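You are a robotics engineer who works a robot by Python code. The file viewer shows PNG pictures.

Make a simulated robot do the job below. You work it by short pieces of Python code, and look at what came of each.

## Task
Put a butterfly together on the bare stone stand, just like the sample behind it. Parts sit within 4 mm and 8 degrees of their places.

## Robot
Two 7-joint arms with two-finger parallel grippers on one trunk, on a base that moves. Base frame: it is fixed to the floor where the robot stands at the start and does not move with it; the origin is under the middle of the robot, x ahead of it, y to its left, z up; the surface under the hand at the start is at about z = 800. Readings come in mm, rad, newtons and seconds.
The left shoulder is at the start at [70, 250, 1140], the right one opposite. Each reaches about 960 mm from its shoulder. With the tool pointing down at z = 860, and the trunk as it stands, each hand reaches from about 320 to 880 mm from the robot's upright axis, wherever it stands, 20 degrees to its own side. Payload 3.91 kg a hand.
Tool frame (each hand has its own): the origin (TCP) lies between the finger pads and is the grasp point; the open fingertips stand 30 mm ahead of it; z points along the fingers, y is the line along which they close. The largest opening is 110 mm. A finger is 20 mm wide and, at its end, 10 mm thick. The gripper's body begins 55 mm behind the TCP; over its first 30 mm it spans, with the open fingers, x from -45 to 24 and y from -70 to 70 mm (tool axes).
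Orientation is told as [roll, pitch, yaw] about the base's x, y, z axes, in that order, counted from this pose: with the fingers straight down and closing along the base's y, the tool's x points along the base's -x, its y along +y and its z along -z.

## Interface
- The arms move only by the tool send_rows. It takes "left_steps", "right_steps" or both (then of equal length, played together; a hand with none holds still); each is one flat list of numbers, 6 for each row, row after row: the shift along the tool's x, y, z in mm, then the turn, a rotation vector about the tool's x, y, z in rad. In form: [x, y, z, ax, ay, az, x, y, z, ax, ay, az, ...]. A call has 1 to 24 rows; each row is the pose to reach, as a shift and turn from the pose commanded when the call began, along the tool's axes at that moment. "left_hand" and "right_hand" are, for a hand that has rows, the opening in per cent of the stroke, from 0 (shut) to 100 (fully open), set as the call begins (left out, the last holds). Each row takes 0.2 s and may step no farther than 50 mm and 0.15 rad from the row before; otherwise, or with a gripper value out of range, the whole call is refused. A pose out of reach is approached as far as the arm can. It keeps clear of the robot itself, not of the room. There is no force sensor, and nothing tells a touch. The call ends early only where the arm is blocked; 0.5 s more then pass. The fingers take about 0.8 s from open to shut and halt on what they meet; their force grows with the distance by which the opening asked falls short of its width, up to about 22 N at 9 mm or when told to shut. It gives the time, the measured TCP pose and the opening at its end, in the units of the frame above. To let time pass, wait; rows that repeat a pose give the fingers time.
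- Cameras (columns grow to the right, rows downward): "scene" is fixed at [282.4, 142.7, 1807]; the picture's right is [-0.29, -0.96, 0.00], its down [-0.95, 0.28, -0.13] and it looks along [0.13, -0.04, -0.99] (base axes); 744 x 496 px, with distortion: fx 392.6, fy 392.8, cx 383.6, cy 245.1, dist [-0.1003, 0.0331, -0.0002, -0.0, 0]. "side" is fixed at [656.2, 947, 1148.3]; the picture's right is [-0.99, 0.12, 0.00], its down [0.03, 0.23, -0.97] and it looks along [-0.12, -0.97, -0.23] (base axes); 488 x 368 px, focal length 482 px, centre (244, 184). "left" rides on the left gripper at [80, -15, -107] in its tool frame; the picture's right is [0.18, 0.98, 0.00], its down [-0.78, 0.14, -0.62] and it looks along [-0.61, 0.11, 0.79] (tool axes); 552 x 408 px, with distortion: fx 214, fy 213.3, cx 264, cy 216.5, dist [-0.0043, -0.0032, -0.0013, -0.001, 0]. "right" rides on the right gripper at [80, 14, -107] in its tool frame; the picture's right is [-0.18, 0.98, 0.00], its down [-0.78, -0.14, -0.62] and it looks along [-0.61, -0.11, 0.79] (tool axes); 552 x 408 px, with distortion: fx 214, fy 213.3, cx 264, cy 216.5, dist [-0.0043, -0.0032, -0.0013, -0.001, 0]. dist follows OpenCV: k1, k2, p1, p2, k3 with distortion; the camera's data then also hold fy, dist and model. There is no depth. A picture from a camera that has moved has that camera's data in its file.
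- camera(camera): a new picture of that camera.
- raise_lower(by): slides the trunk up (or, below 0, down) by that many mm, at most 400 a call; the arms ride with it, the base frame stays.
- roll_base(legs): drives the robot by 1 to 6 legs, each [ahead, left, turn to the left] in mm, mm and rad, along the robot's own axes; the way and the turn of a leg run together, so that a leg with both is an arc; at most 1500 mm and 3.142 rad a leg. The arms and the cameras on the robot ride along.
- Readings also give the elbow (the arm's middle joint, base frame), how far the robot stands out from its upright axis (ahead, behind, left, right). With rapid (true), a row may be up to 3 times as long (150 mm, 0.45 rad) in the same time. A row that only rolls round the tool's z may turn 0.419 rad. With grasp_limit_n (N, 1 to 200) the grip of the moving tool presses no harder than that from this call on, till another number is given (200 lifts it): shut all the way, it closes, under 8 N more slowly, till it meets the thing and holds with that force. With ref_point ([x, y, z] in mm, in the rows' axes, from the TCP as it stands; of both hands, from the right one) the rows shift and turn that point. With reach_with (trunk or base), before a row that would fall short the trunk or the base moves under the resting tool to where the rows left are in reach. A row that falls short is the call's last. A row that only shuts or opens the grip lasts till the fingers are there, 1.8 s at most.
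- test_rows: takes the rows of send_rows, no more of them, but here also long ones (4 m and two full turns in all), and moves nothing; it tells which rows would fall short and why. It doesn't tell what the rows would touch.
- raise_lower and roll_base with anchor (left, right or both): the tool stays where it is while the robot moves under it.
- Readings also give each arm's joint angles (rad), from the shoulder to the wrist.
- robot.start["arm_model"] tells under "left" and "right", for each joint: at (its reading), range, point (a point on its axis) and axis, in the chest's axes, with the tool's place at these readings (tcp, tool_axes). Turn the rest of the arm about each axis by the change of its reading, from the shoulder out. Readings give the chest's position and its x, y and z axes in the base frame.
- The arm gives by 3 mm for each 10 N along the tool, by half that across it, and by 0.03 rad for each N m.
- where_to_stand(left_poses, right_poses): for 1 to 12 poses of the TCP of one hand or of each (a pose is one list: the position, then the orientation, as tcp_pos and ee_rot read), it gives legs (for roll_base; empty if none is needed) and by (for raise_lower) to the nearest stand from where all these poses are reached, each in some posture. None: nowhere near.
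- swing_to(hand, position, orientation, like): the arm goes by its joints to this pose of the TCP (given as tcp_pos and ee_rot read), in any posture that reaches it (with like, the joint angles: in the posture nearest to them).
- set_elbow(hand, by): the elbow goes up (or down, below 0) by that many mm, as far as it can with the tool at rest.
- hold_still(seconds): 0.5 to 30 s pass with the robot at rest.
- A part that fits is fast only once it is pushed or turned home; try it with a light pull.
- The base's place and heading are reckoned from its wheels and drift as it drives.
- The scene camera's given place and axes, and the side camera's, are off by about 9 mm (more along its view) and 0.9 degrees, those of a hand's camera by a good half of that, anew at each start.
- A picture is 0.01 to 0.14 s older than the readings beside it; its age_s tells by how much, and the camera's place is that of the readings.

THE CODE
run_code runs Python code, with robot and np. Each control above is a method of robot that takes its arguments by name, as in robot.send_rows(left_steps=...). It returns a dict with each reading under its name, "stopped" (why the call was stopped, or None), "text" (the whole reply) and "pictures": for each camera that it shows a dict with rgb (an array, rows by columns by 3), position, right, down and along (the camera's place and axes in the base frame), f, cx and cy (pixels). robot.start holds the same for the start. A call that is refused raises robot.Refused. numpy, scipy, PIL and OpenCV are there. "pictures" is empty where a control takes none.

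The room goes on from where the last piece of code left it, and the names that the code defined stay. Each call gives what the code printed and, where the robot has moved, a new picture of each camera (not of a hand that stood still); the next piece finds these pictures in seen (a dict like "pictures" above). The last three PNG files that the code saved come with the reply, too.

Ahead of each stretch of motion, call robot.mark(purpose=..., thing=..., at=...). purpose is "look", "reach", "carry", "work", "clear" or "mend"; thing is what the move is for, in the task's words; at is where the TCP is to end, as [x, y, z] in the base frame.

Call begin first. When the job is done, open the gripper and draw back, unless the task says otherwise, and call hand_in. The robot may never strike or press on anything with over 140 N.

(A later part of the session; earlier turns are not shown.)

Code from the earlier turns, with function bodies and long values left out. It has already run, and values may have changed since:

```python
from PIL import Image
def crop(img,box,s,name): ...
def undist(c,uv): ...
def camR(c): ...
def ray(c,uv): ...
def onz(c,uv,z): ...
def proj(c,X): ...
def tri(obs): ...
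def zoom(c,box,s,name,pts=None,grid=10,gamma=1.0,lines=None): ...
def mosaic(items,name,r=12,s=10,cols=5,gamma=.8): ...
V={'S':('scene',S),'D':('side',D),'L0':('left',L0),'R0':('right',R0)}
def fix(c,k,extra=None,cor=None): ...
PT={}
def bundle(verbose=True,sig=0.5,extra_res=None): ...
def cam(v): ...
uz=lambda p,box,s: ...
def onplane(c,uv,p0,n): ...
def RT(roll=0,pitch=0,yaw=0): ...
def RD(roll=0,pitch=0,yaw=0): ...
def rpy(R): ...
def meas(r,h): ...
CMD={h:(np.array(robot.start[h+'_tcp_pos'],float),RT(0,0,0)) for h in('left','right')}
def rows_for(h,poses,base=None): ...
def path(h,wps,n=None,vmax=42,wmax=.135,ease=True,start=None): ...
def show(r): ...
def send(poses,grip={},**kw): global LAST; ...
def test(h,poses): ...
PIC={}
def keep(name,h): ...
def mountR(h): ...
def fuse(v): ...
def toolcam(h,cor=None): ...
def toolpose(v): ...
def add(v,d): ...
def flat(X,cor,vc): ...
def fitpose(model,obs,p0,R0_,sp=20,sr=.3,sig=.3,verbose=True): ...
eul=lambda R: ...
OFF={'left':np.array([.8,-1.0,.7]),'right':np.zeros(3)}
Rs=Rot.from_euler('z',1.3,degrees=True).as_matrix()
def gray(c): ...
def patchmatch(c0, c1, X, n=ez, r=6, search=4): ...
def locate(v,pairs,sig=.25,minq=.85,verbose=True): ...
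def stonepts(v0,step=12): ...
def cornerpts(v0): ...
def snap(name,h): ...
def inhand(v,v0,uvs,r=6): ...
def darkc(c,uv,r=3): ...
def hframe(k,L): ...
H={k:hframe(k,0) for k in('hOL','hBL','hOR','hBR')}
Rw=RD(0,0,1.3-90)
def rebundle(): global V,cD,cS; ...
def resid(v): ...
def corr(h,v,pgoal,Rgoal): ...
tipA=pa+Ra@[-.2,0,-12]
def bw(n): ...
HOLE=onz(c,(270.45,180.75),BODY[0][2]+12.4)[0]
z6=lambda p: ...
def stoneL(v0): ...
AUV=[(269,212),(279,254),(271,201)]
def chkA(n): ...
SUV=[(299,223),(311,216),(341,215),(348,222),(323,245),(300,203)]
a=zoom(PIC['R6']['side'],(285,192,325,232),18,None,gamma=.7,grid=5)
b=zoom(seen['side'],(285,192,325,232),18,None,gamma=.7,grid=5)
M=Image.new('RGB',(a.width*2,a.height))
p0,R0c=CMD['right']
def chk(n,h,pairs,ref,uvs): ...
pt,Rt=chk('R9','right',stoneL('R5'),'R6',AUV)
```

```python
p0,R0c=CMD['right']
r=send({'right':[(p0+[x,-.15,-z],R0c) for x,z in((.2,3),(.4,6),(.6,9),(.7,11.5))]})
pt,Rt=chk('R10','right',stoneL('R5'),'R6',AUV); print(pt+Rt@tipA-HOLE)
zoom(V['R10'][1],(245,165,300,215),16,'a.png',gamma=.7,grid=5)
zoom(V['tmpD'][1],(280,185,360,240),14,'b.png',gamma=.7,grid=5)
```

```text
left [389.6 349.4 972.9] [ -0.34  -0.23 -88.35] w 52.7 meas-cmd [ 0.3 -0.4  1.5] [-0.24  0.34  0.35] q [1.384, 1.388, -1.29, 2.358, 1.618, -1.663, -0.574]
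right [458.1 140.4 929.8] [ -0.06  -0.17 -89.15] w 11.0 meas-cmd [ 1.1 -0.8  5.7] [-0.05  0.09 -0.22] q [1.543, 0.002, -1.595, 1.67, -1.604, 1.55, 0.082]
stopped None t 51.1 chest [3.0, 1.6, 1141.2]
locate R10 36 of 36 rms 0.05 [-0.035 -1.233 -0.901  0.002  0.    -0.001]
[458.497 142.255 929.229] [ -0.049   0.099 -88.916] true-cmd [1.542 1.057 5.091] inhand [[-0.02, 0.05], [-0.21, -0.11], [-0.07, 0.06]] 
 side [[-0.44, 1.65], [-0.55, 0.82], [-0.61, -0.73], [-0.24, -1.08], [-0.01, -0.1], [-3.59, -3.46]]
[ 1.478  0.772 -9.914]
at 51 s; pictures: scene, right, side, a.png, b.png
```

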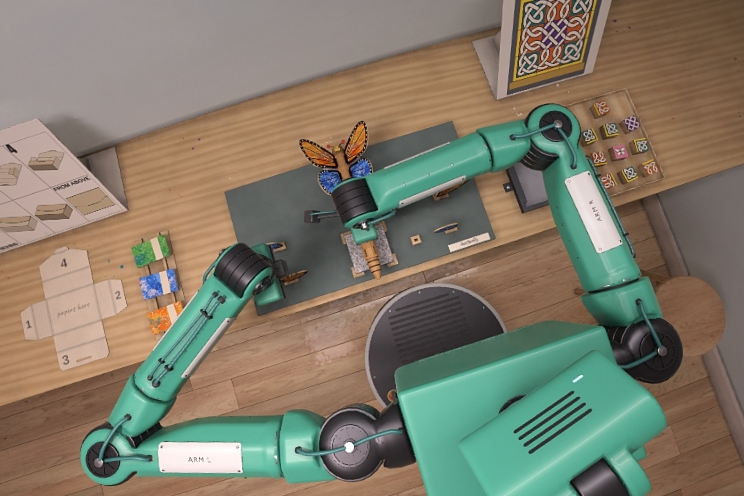

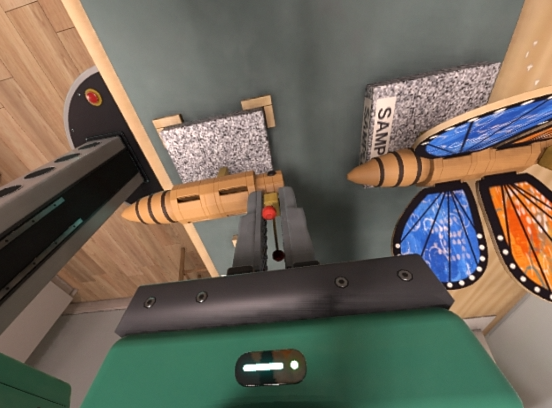

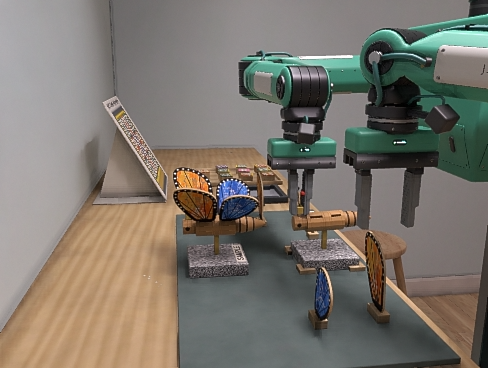

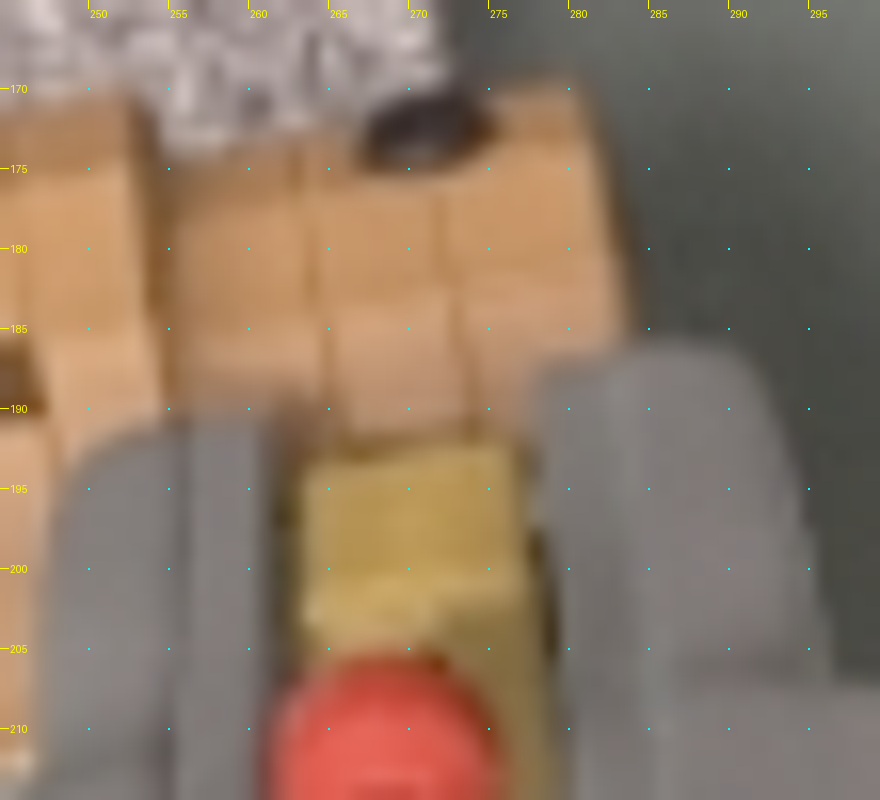

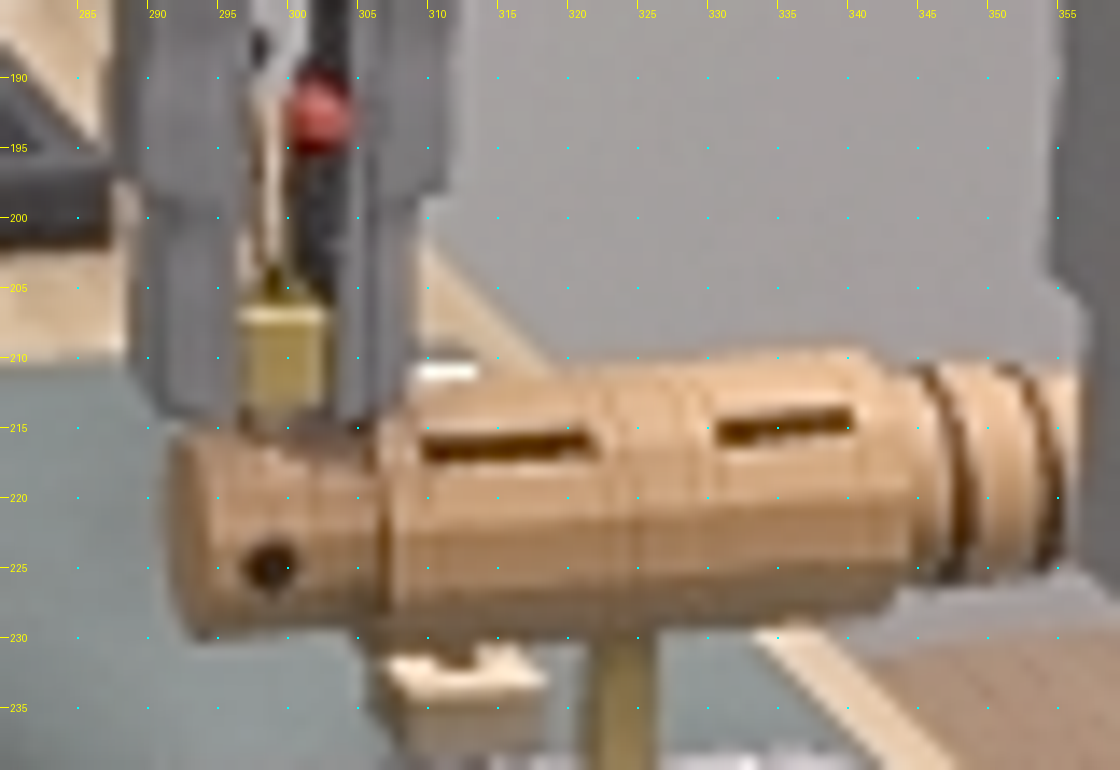

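```python
robot.mark(purpose='work',thing='antennae',at=[457,142,937])
p0,R0c=CMD['right']
r=send({'right':[(p0+[-.3,0,4],R0c),(p0+[-.9,0,7.5],R0c)]})
p0,R0c=CMD['right']
r=send({'right':[(p0,R0c),(p0+[0,0,3],R0c),(p0+[0,0,5],R0c)]},{'right':16})
pt,Rt=chk('R11','right',stoneL('R5'),'R6',AUV)
zoom(V['R11'][1],(245,165,300,265),11,'a.png',gamma=.7,grid=5)
zoom(V['tmpD'][1],(280,180,360,240),14,'b.png',gamma=.7,grid=5)
```

```text
left [389.7 349.4 972.9] [ -0.34  -0.23 -88.35] w 52.7 meas-cmd [ 0.4 -0.4  1.5] [-0.24  0.34  0.35] q [1.384, 1.388, -1.29, 2.358, 1.618, -1.665, -0.574]
right [454.7 141.5 932.8] [  0.29  -0.34 -88.98] w 11.1 meas-cmd [-1.4  0.3  1.2] [-0.22 -0.25 -0.05] q [1.55, 0.002, -1.593, 1.677, -1.602, 1.553, 0.087]
stopped None t 51.8 chest [3.2, 1.6, 1140.8]
left [389.7 349.5 972.9] [ -0.34  -0.23 -88.35] w 52.7 meas-cmd [ 0.4 -0.3  1.5] [-0.24  0.34  0.35] q [1.384, 1.388, -1.29, 2.358, 1.618, -1.663, -0.574]
right [455.2 140.8 936.7] [  0.17  -0.34 -88.92] w 18.1 meas-cmd [-0.9 -0.4  0.1] [-0.22 -0.14  0.01] q [1.555, 0.0, -1.587, 1.676, -1.593, 1.56, 0.086]
stopped None t 52.9 chest [3.2, 1.7, 1140.9]
locate R11 36 of 36 rms 0.04 [ 0.73  -1.546 -1.312  0.003  0.     0.001]
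[456.552 142.766 937.019] [  0.213  -0.128 -88.798] true-cmd [0.497 1.568 0.381] inhand [[-0.57, 3.0], [-4.06, 7.05], [0.42, -7.59]] 
 side [[-0.15, 0.53], [-0.0, 0.36], [-0.2, -0.19], [-0.02, -0.37], [-0.04, -0.06], [-3.92, -3.56]]
at 53 s; pictures: scene, right, side, a.png, b.png
```

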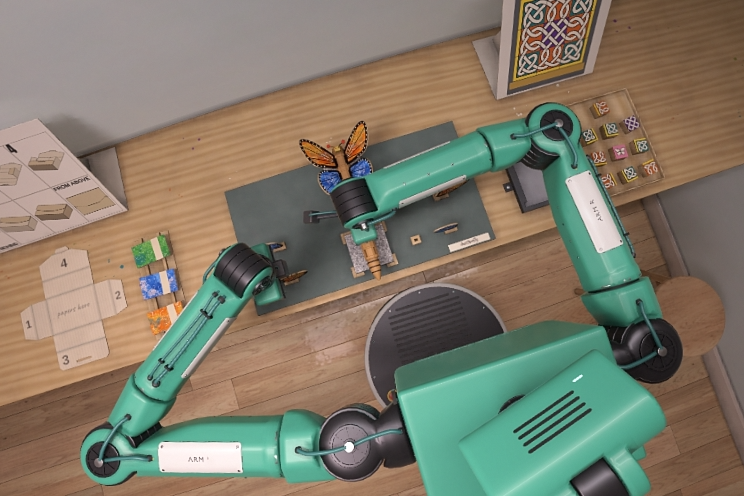

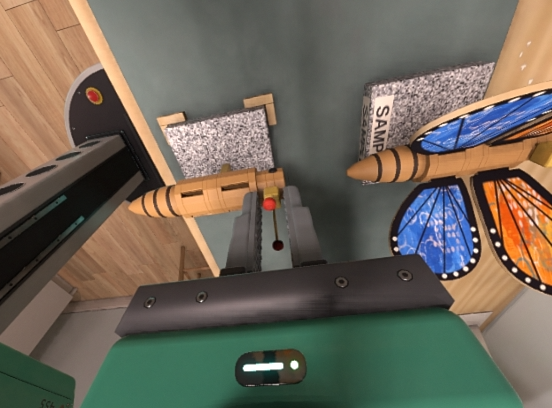

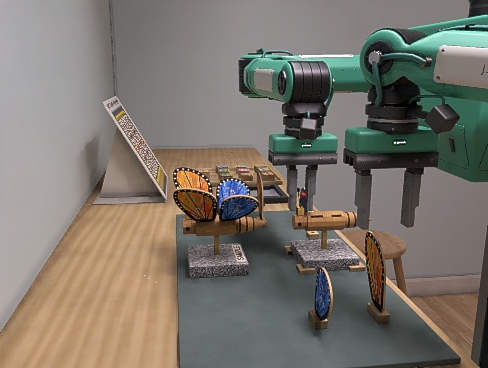

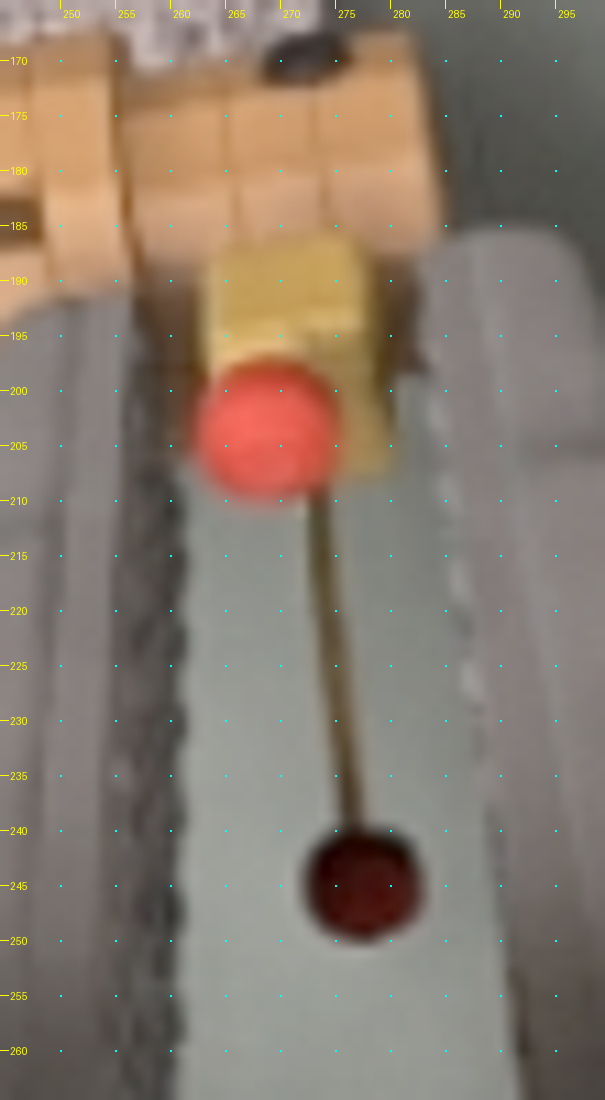

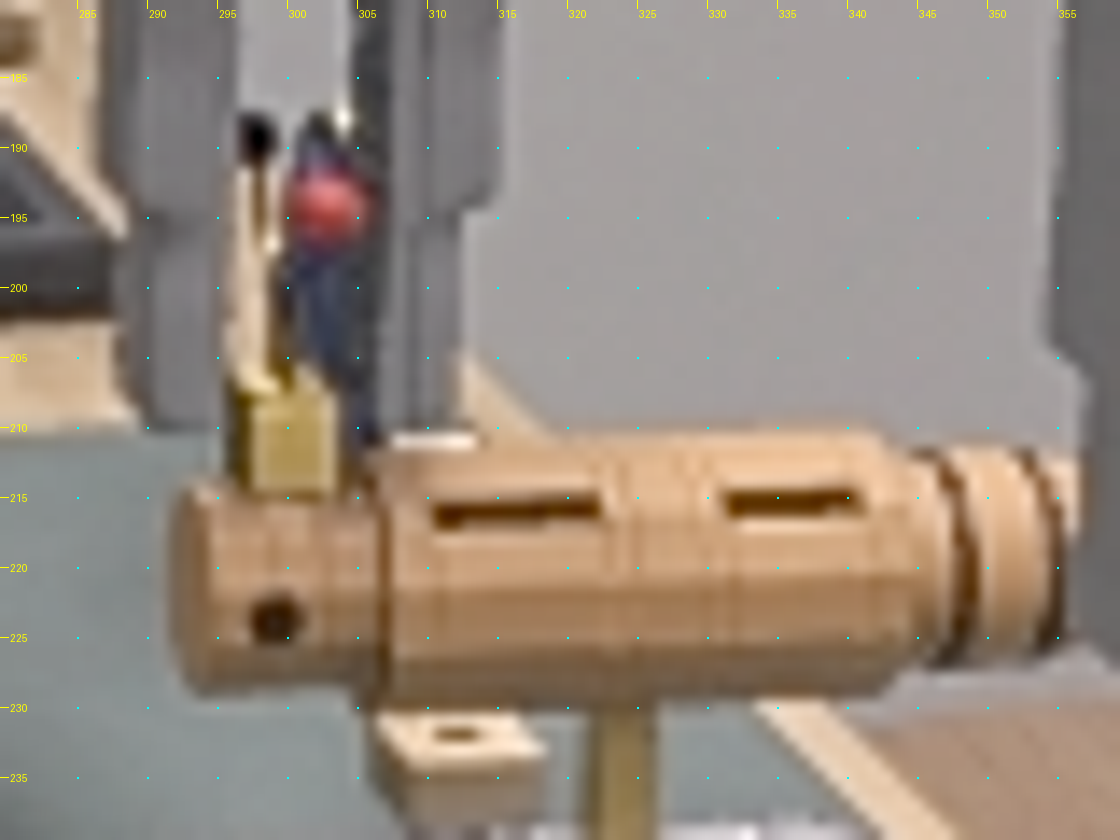

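```python
p0,R0c=CMD['right']
r=send({'right':[(p0+[.5,-.4,-1],R0c)]*3},{'right':0})
p0,R0c=CMD['right']
r=send({'right':[(p0+[.4,0,-2.5],R0c),(p0+[.7,0,-5],R0c)]})
pt,Rt=chk('R12','right',stoneL('R5'),'R11',[(269,203),(277,245)])
zoom(V['tmpD'][1],(280,180,360,240),14,'b.png',gamma=.7,grid=5)
```

```text
left [389.8 349.5 972.8] [ -0.34  -0.23 -88.35] w 52.7 meas-cmd [ 0.5 -0.3  1.4] [-0.24  0.34  0.35] q [1.384, 1.388, -1.29, 2.358, 1.618, -1.663, -0.574]
right [455.5 141.4 934.8] [  0.06  -0.29 -88.87] w 11.1 meas-cmd [-1.1  0.6 -0.8] [-0.16 -0.02  0.07] q [1.553, 0.002, -1.588, 1.674, -1.593, 1.56, 0.084]
stopped None t 53.6 chest [3.3, 1.7, 1140.9]
left [389.5 349.2 973. ] [ -0.34  -0.23 -88.35] w 52.7 meas-cmd [ 0.2 -0.6  1.6] [-0.24  0.34  0.35] q [1.384, 1.388, -1.29, 2.358, 1.618, -1.663, -0.574]
right [456.4 139.5 934.3] [  0.29  -0.29 -89.04] w 11.1 meas-cmd [-0.9 -1.3  3.7] [-0.16 -0.25 -0.1 ] q [1.552, 0.0, -1.59, 1.67, -1.597, 1.557, 0.082]
stopped None t 54.3 chest [2.9, 1.4, 1141.1]
locate R12 36 of 36 rms 0.04 [ 1.035 -1.725 -0.655  0.002  0.001  0.001]
[458.198 142.05  934.412] [  0.236  -0.175 -88.793] true-cmd [0.944 1.252 3.774] inhand [[0.2, -1.25], [-0.29, -0.59]] 
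 side [[-0.47, 2.11], [-0.82, 1.11], [-0.7, -0.89], [-0.39, -1.37], [-0.06, -0.09], [-2.88, -1.7]]
at 54 s; pictures: scene, right, side, b.png
```

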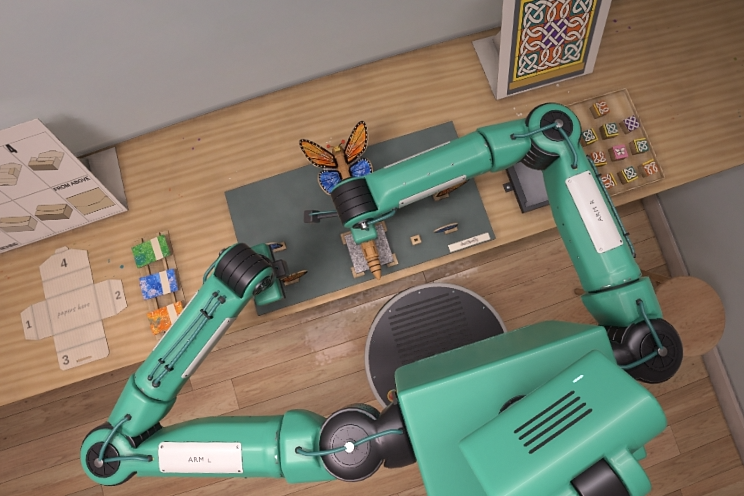

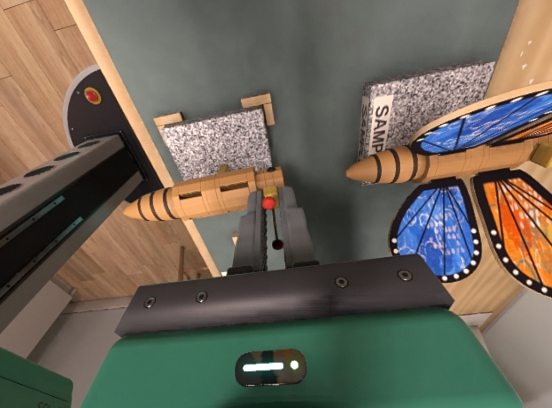

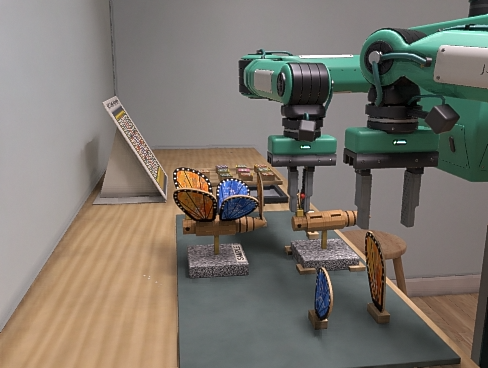

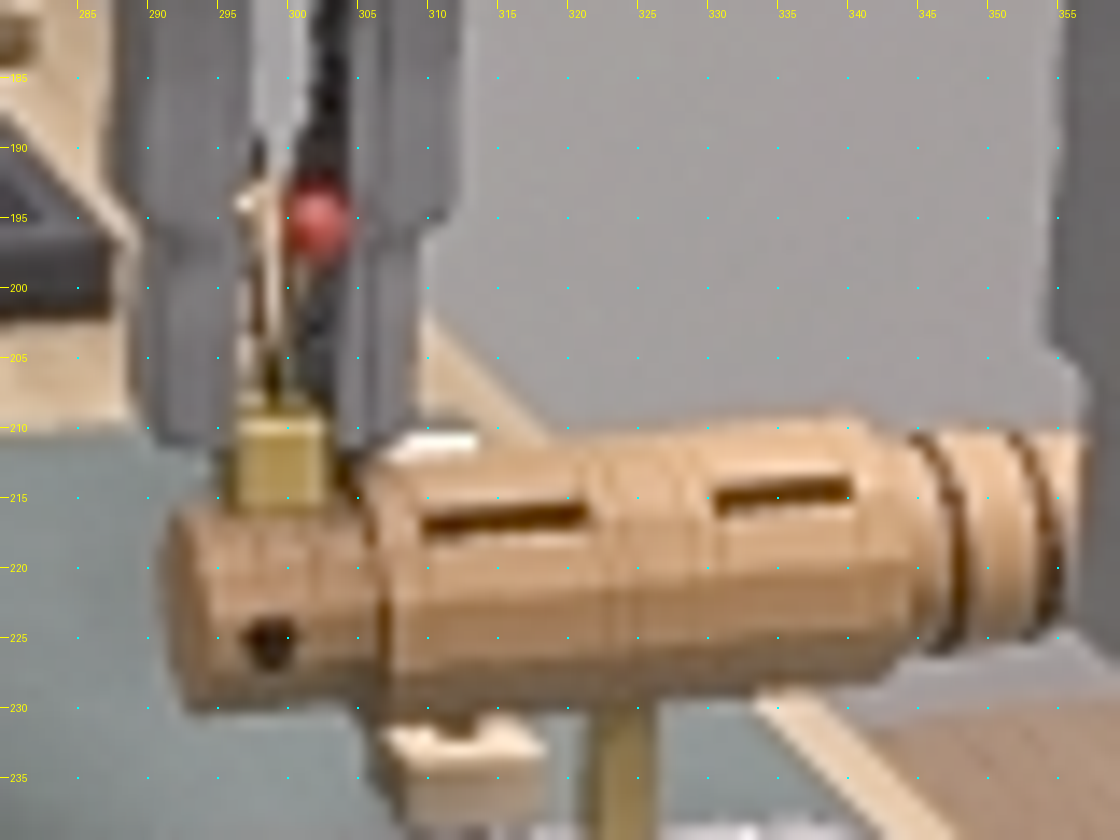

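```python
p0,R0c=CMD['right']
r=send({'right':[(p0+[-.2,0,3.3],R0c),(p0+[-.8,0,6.3],R0c),(p0+[-1,0,8.5],R0c)]})
pt,Rt=chk('R13','right',stoneL('R5'),'R12',[(269,202),(277,244)])
zoom(V['tmpD'][1],(280,180,360,240),14,'b.png',gamma=.7,grid=5)
```

```text
left [389.8 349.4 972.9] [ -0.34  -0.23 -88.35] w 52.7 meas-cmd [ 0.5 -0.4  1.5] [-0.24  0.34  0.35] q [1.384, 1.388, -1.29, 2.358, 1.618, -1.663, -0.574]
right [454.7 140.5 939.2] [  0.17  -0.46 -88.98] w 11.1 meas-cmd [-1.6 -0.3  0.1] [-0.33 -0.14 -0.05] q [1.559, 0.0, -1.585, 1.676, -1.59, 1.564, 0.086]
stopped None t 55.0 chest [3.3, 1.6, 1140.8]
locate R13 36 of 36 rms 0.04 [ 0.993 -1.342 -0.789  0.002  0.001  0.   ]
[456.824 142.147 938.305] [  0.144  -0.15  -88.751] true-cmd [ 0.569  1.349 -0.832] inhand [[0.05, -0.06], [0.18, -0.07]] 
 side [[0.16, -0.29], [0.25, -0.18], [0.17, 0.09], [0.07, 0.03], [-0.0, -0.06], [-4.64, -2.04]]
at 55 s; pictures: scene, right, side, b.png
```

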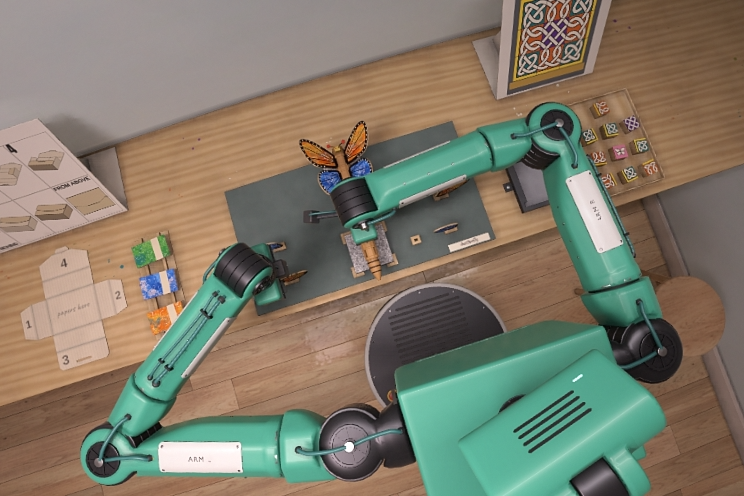

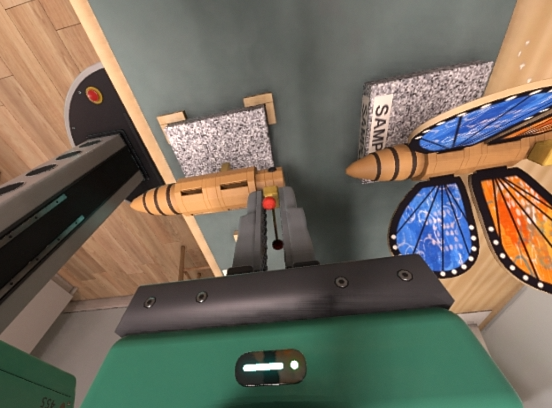

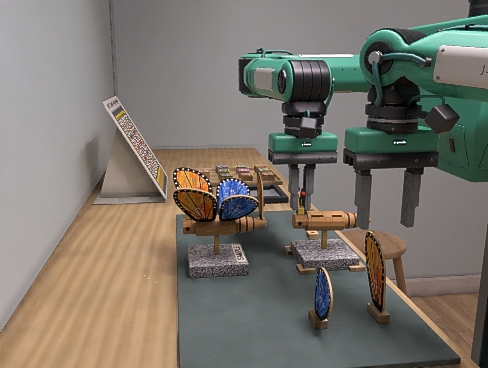

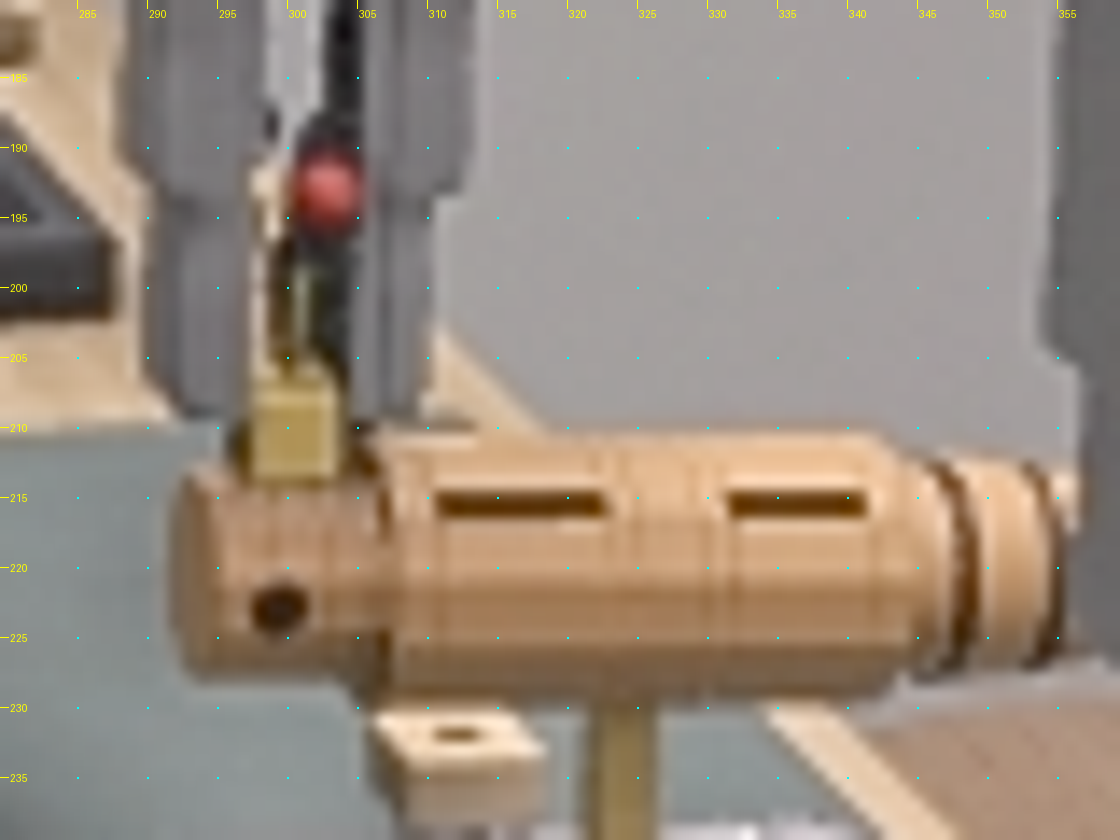

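```python
robot.mark(purpose='clear',thing='antennae',at=[457,142,990])
p0,R0c=CMD['right']
preOR=H['hOR']+[0,0,58+85]
OFF['right']=np.array([.3,.9,.3])
ps=[CMD['right']]+path('right',[(p0+[0,0,48],R0c),([468,80,1002],R0c),([488,-45,990],R0c),(preOR-OFF['right'],R0c)])
print(len(ps)); t=test('right',ps)
if 'every row' in t['text']: r=send({'right':ps},{'right':24})
```

```text
9
every row is in reach
left [389.6 349.5 972.7] [ -0.23   0.23 -88.87] w 52.7 meas-cmd [ 0.3 -0.3  1.3] [ 0.22  0.23 -0.17] q [1.382, 1.388, -1.29, 2.36, 1.613, -1.665, -0.583]
right [489.6 -77.  960.6] [  0.17  -0.17 -88.92] w 26.0 meas-cmd [-0.2  1.1 -0.9] [-0.05 -0.13  0.01] q [1.559, 0.555, -1.524, 2.005, -1.569, 1.613, -0.141]
stopped None t 57.5 chest [4.5, 1.5, 1141.7]
at 58 s; pictures: scene, right, side
```

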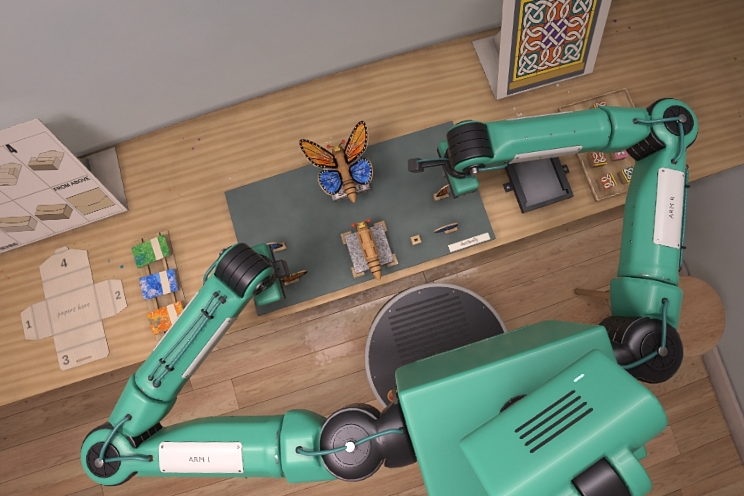

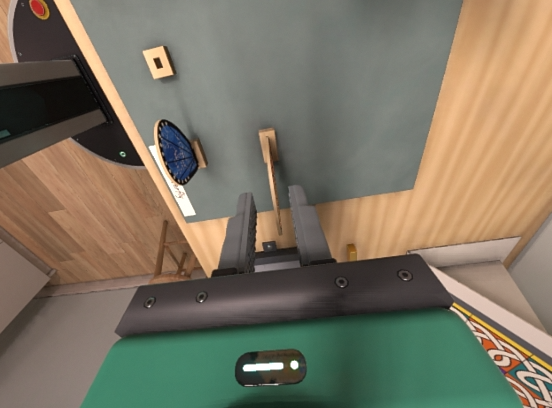

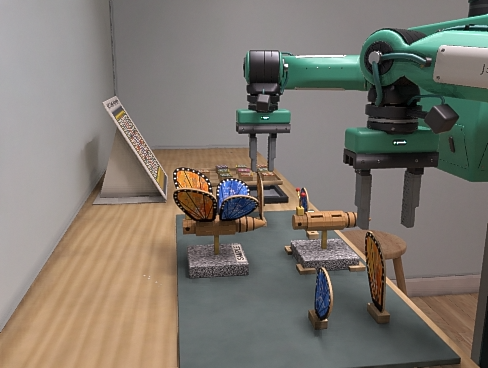

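```python
keep('R14','right'); fuse('R14')
pt,Rt=locate('R14',cornerpts('R4') + [('R4',PT[n]) for n in('hAN_NR','hAN_NL','hAN_FL','hOR_NL','hOR_FL','matFR')]+[('R0',PT[n]) for n in('hOR_NL','hOR_NR','hOR_FL','matFR')]); print(pt,np.degrees(rpy(Rt)))
c=cam('R14')
OUT=np.array([(10,2),(14,6.5),(15,18),(13,47),(10,67),(5,77),(-2,85),(-11,91),(-21,95),(-41,99.5),(-52,97),(-58,86),(-55,66),(-43,38),(-29,19),(-18,4)])
L=[proj(c,[H['hOR']+Rs@[dx,s_,h] for s_,h in OUT]) for dx in(-1.75,1.75)]
a=zoom(c,(245,120,300,245),10,None,gamma=.7,grid=5,pts=proj(c,[PT[n] for n in('hOR_NL','hOR_NR','hOR_FL')]));b=zoom(c,(245,120,300,245),10,None,gamma=.7,grid=5,lines=L)
M=Image.new('RGB',(a.width*2,a.height)); M.paste(a,(0,0)); M.paste(b,(a.width,0)); M.save('a.png')
zoom(c,(135,35,220,200),8,'b.png',gamma=.7,grid=5,pts=proj(c,[PT[n] for n in('hAN_NL','hAN_NR','hAN_FL','hBR_NL','hBR_NR')]))
V['tmpD']=('side',seen['side']); print(inhand('tmpD','tmpD0',SUV[:5],r=4))
```

```text
R14 mount [  78.333   14.005 -107.894] [[-0.1775, 0.9841, 0.0008], [-0.776, -0.1394, -0.6152], [-0.6053, -0.1098, 0.7884]] 0.051
locate R14 8 of 10 rms 0.19 [ 0.415  0.639 -1.731  0.001 -0.003  0.   ]
[489.877 -77.131 962.658] [  0.004  -0.046 -88.853]
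[[-0.12, 0.6], [-0.23, 0.47], [-0.21, -0.19], [-0.01, -0.36], [0.04, 0.03]]
at 58 s; pictures: a.png, b.png
```

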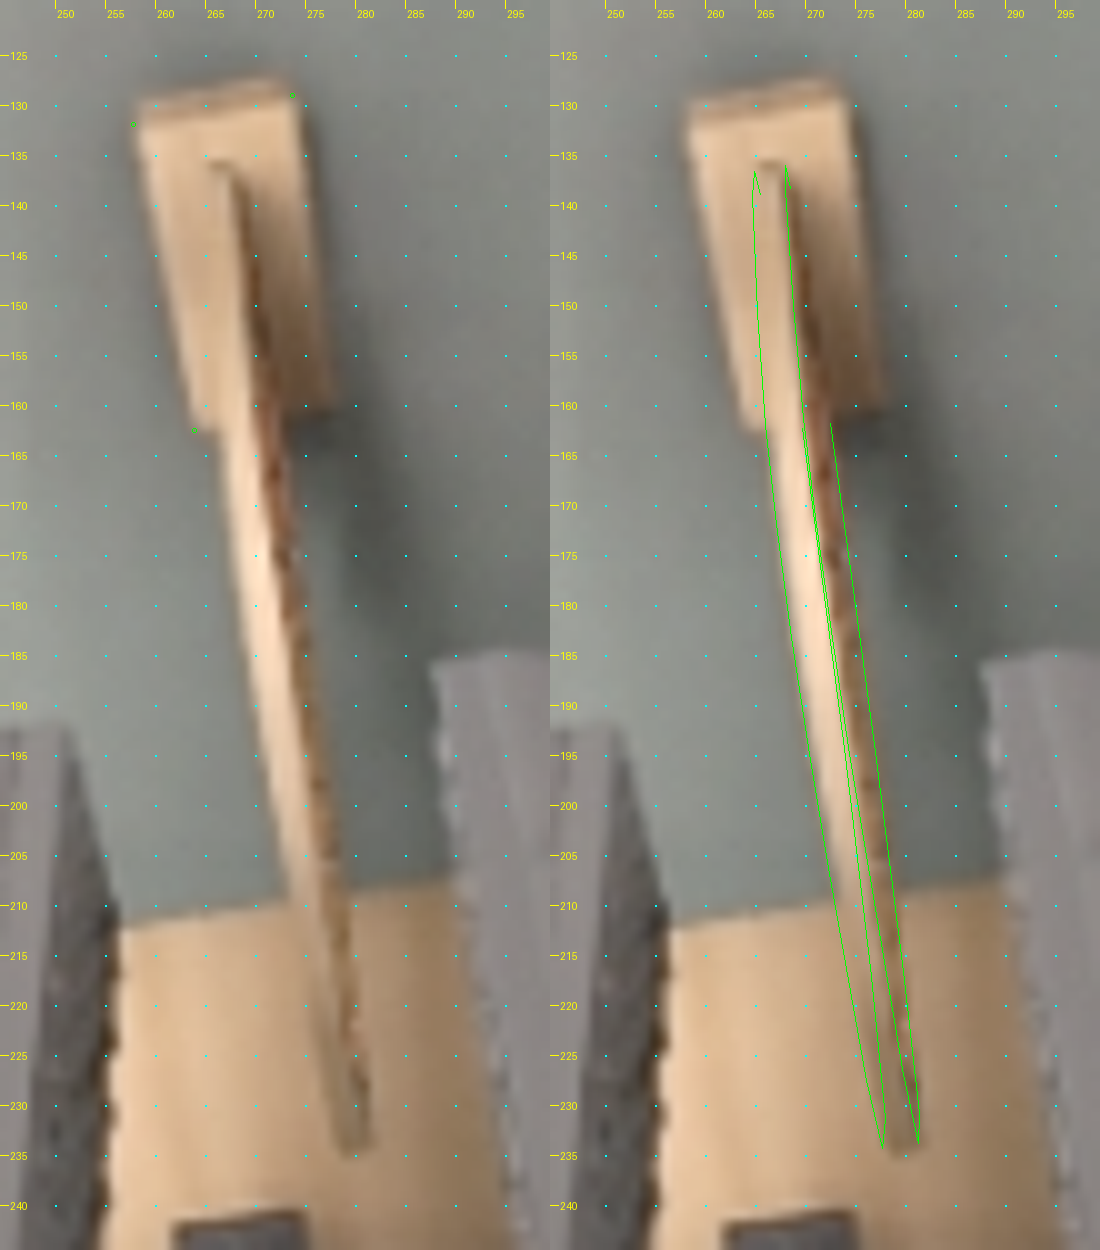

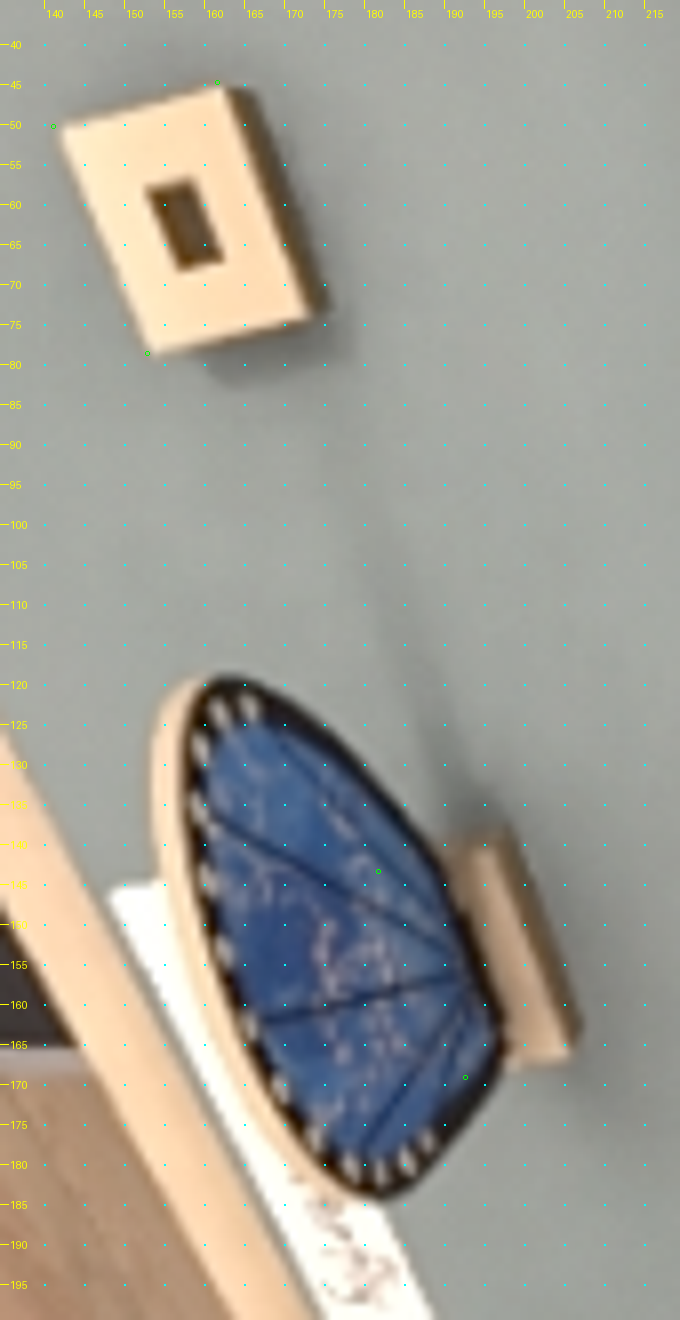

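```python
robot.mark(purpose='reach',thing='right orange wing',at=[490,-77,877])
hc=onz(c,[(257.9,132.2),(273.7,129.5),(264,162.7),(278.3,160.7)],818.8); print(hc,hc.mean(0))
pW=np.array([490.4,-77.2,876.8])
g=corr('right','R14',pW,Rw)
r=send({'right':path('right',[g],n=4)})
snap('R15','right')
hp=[('R14',PT[n]) for n in('hAN_NR','hAN_NL','hAN_FL','hOR_NL','hOR_FL','matFR')]+[('R14',X) for X in onz(c,[(196,139.5),(205.7,166.7),(173.4,74.3),(189,222)],818.8)[:3]]
pt,Rt=locate('R15',hp); print(pt,np.degrees(rpy(Rt)))
c=cam('R15')
L=[proj(c,[H['hOR']+Rs@[dx,s_,h] for s_,h in OUT[:8]]) for dx in(-1.75,1.75)]
zoom(c,(235,140,310,265),10,'a.png',gamma=.7,grid=5,pts=proj(c,[PT[n] for n in('hOR_NL','hOR_NR','hOR_FL')]),lines=L)
```

```text
[[480.734 -58.981 818.8  ]
 [498.784 -58.951 818.8  ]
 [481.594 -96.19  818.8  ]
 [499.358 -96.464 818.8  ]] [490.117 -77.647 818.8  ]
left [389.6 349.3 972.8] [ -0.23   0.17 -88.98] w 52.7 meas-cmd [ 0.3 -0.5  1.4] [ 0.17  0.23 -0.28] q [1.382, 1.388, -1.29, 2.36, 1.613, -1.665, -0.583]
right [489.5 -79.1 875.8] [  0.17  -0.17 -88.92] w 26.0 meas-cmd [-0.9 -1.   0.1] [-0.09 -0.14 -0.14] q [1.431, 0.552, -1.613, 1.984, -1.731, 1.517, -0.148]
stopped None t 58.7 chest [4.5, 1.4, 1141.7]
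locate R15 8 of 9 rms 0.12 [ 0.144 -0.934 -1.085  0.002 -0.003  0.003]
[489.418 -77.035 876.494] [  0.091  -0.006 -88.868]
at 59 s; pictures: scene, right, side, a.png
```

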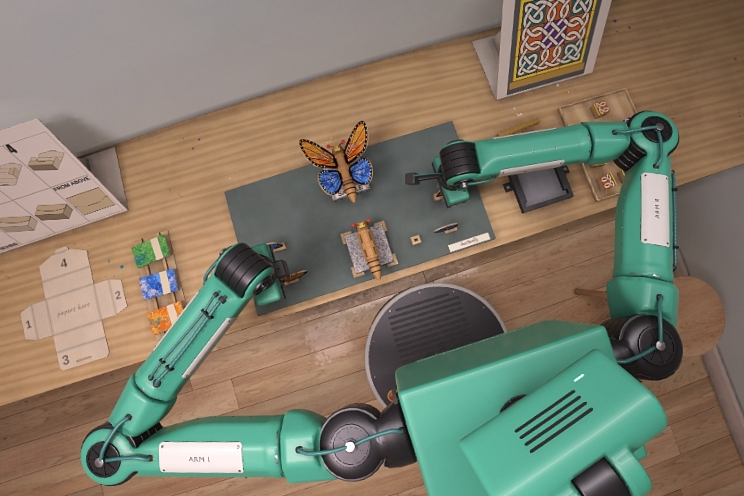

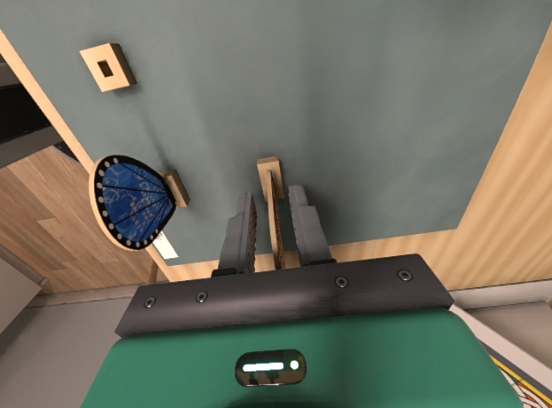

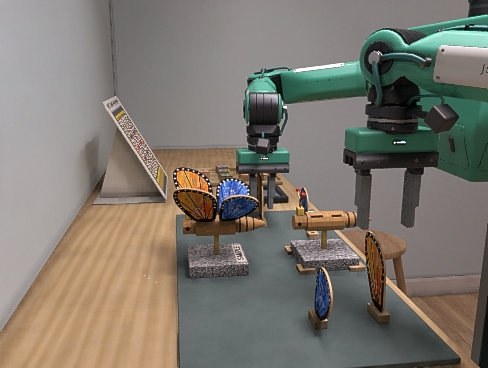

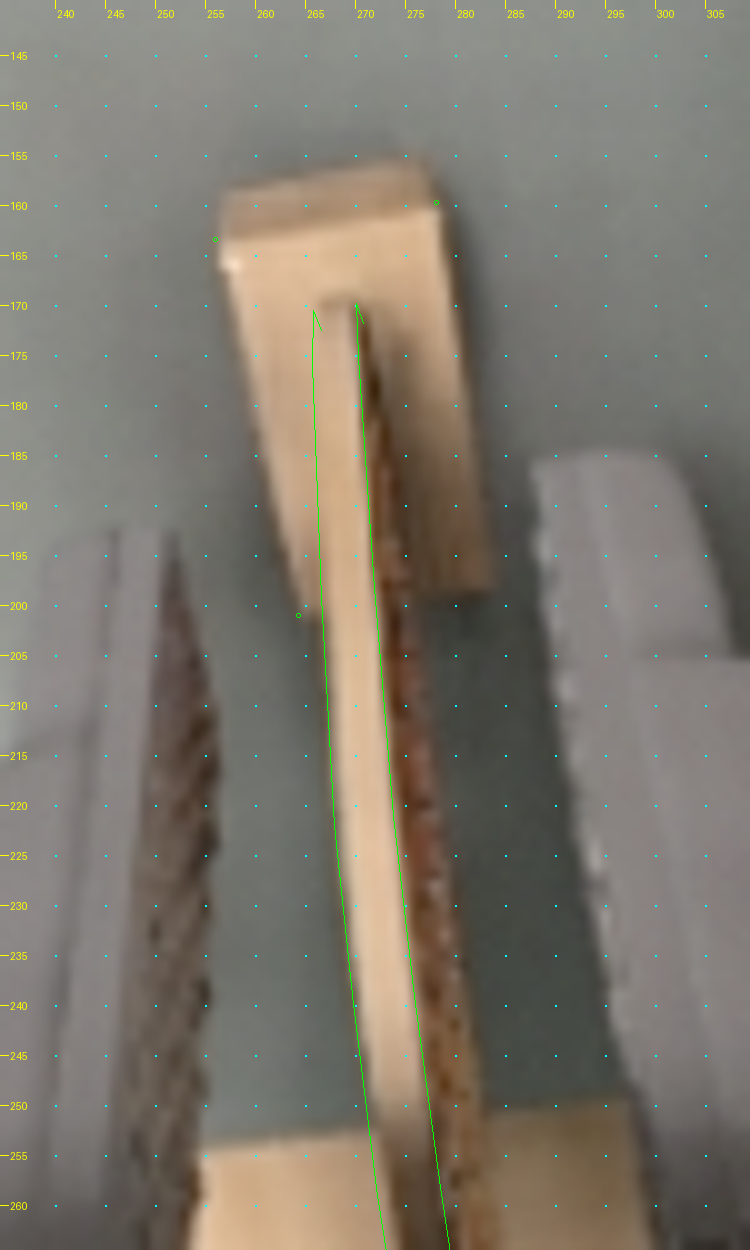

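```python
p0,R0c=CMD['right']
r=send({'right':[(p0+[.8,0,0],R0c)]*3},{'right':0})
snap('R16','right'); pt16,Rt16=locate('R16',hp); print(pt16,np.degrees(rpy(Rt16)))
if 1<r['right_gripper_width']<5:
    robot.mark(purpose='carry',thing='right orange wing',at=[430,90,938])
    p0,R0c=CMD['right']
    r=send({'right':[(p0+[0,0,z],R0c) for z in(3,8,15,27,45,60)]})
```

```text
left [389.6 349.4 972.7] [ -0.23   0.17 -88.98] w 52.7 meas-cmd [ 0.3 -0.4  1.3] [ 0.17  0.23 -0.28] q [1.382, 1.388, -1.29, 2.36, 1.613, -1.665, -0.583]
right [490.1 -77.7 876.1] [  0.11  -0.29 -88.92] w 2.5 meas-cmd [-1.1  0.4  0.4] [-0.21 -0.08 -0.14] q [1.433, 0.55, -1.613, 1.981, -1.728, 1.517, -0.152]
stopped None t 59.6 chest [4.5, 1.5, 1141.7]
locate R16 8 of 9 rms 0.11 [ 0.918 -0.206 -1.201  0.002 -0.002  0.002]
[490.37  -77.039 876.767] [ -0.     -0.108 -88.849]
left [389.6 349.4 972.8] [ -0.23   0.17 -88.98] w 52.7 meas-cmd [ 0.3 -0.4  1.4] [ 0.17  0.23 -0.28] q [1.386, 1.388, -1.288, 2.36, 1.616, -1.669, -0.583]
right [490.4 -78.8 934.9] [  0.11  -0.29 -88.92] w 2.5 meas-cmd [-0.8 -0.7 -0.8] [-0.21 -0.08 -0.14] q [1.527, 0.555, -1.555, 2.002, -1.613, 1.583, -0.145]
stopped None t 61.3 chest [3.3, 0.1, 1138.9]
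at 61 s; pictures: scene, right, side
```

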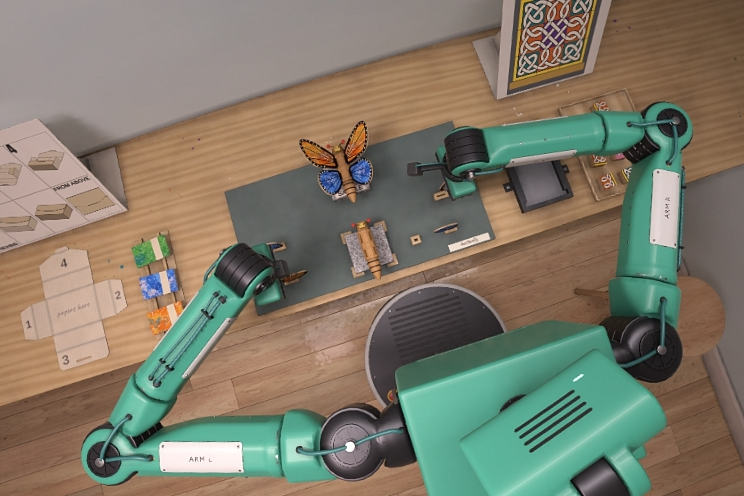

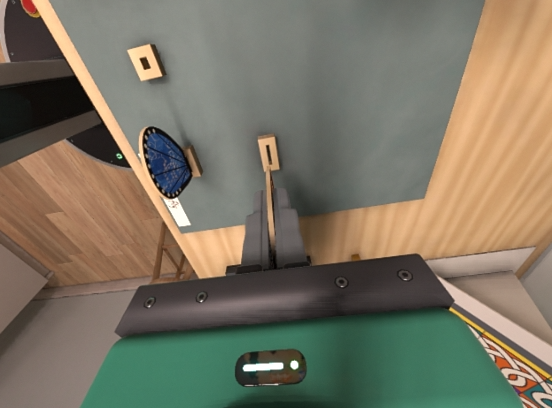

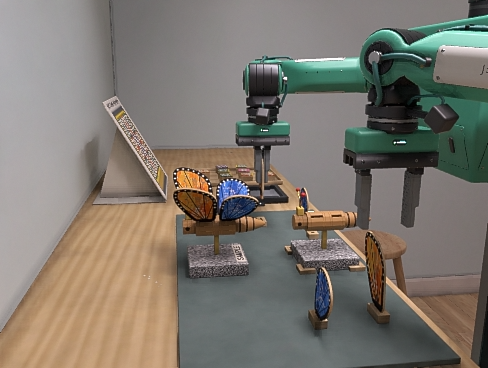

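```python
keep('R17','right'); fuse('R17')
pt,Rt=locate('R17',hp); print(pt,np.degrees(rpy(Rt)))
a=zoom(V['R16'][1],(250,130,290,200),17,None,gamma=.8,grid=5); b=zoom(V['R17'][1],(250,130,290,200),17,None,gamma=.8,grid=5)
M=Image.new('RGB',(a.width*2,a.height)); M.paste(a,(0,0)); M.paste(b,(a.width,0)); M.save('a.png')
zoom(seen['side'],(240,140,285,215),15,'b.png',gamma=.8,grid=5)
print('holder in tool',Rt16.T@(H['hOR']-pt16))
```

```text
R17 mount [  80.31    14.338 -107.874] [[-0.1773, 0.9842, 0.0015], [-0.7751, -0.1387, -0.6164], [-0.6064, -0.1105, 0.7874]] 0.03
locate R17 9 of 9 rms 0.08 [-0.046 -0.18  -1.545  0.001 -0.002  0.001]
[490.388 -77.474 936.397] [ -0.087  -0.232 -88.859]
holder in tool [-0.004 -0.227 57.922]
at 61 s; pictures: a.png, b.png
```

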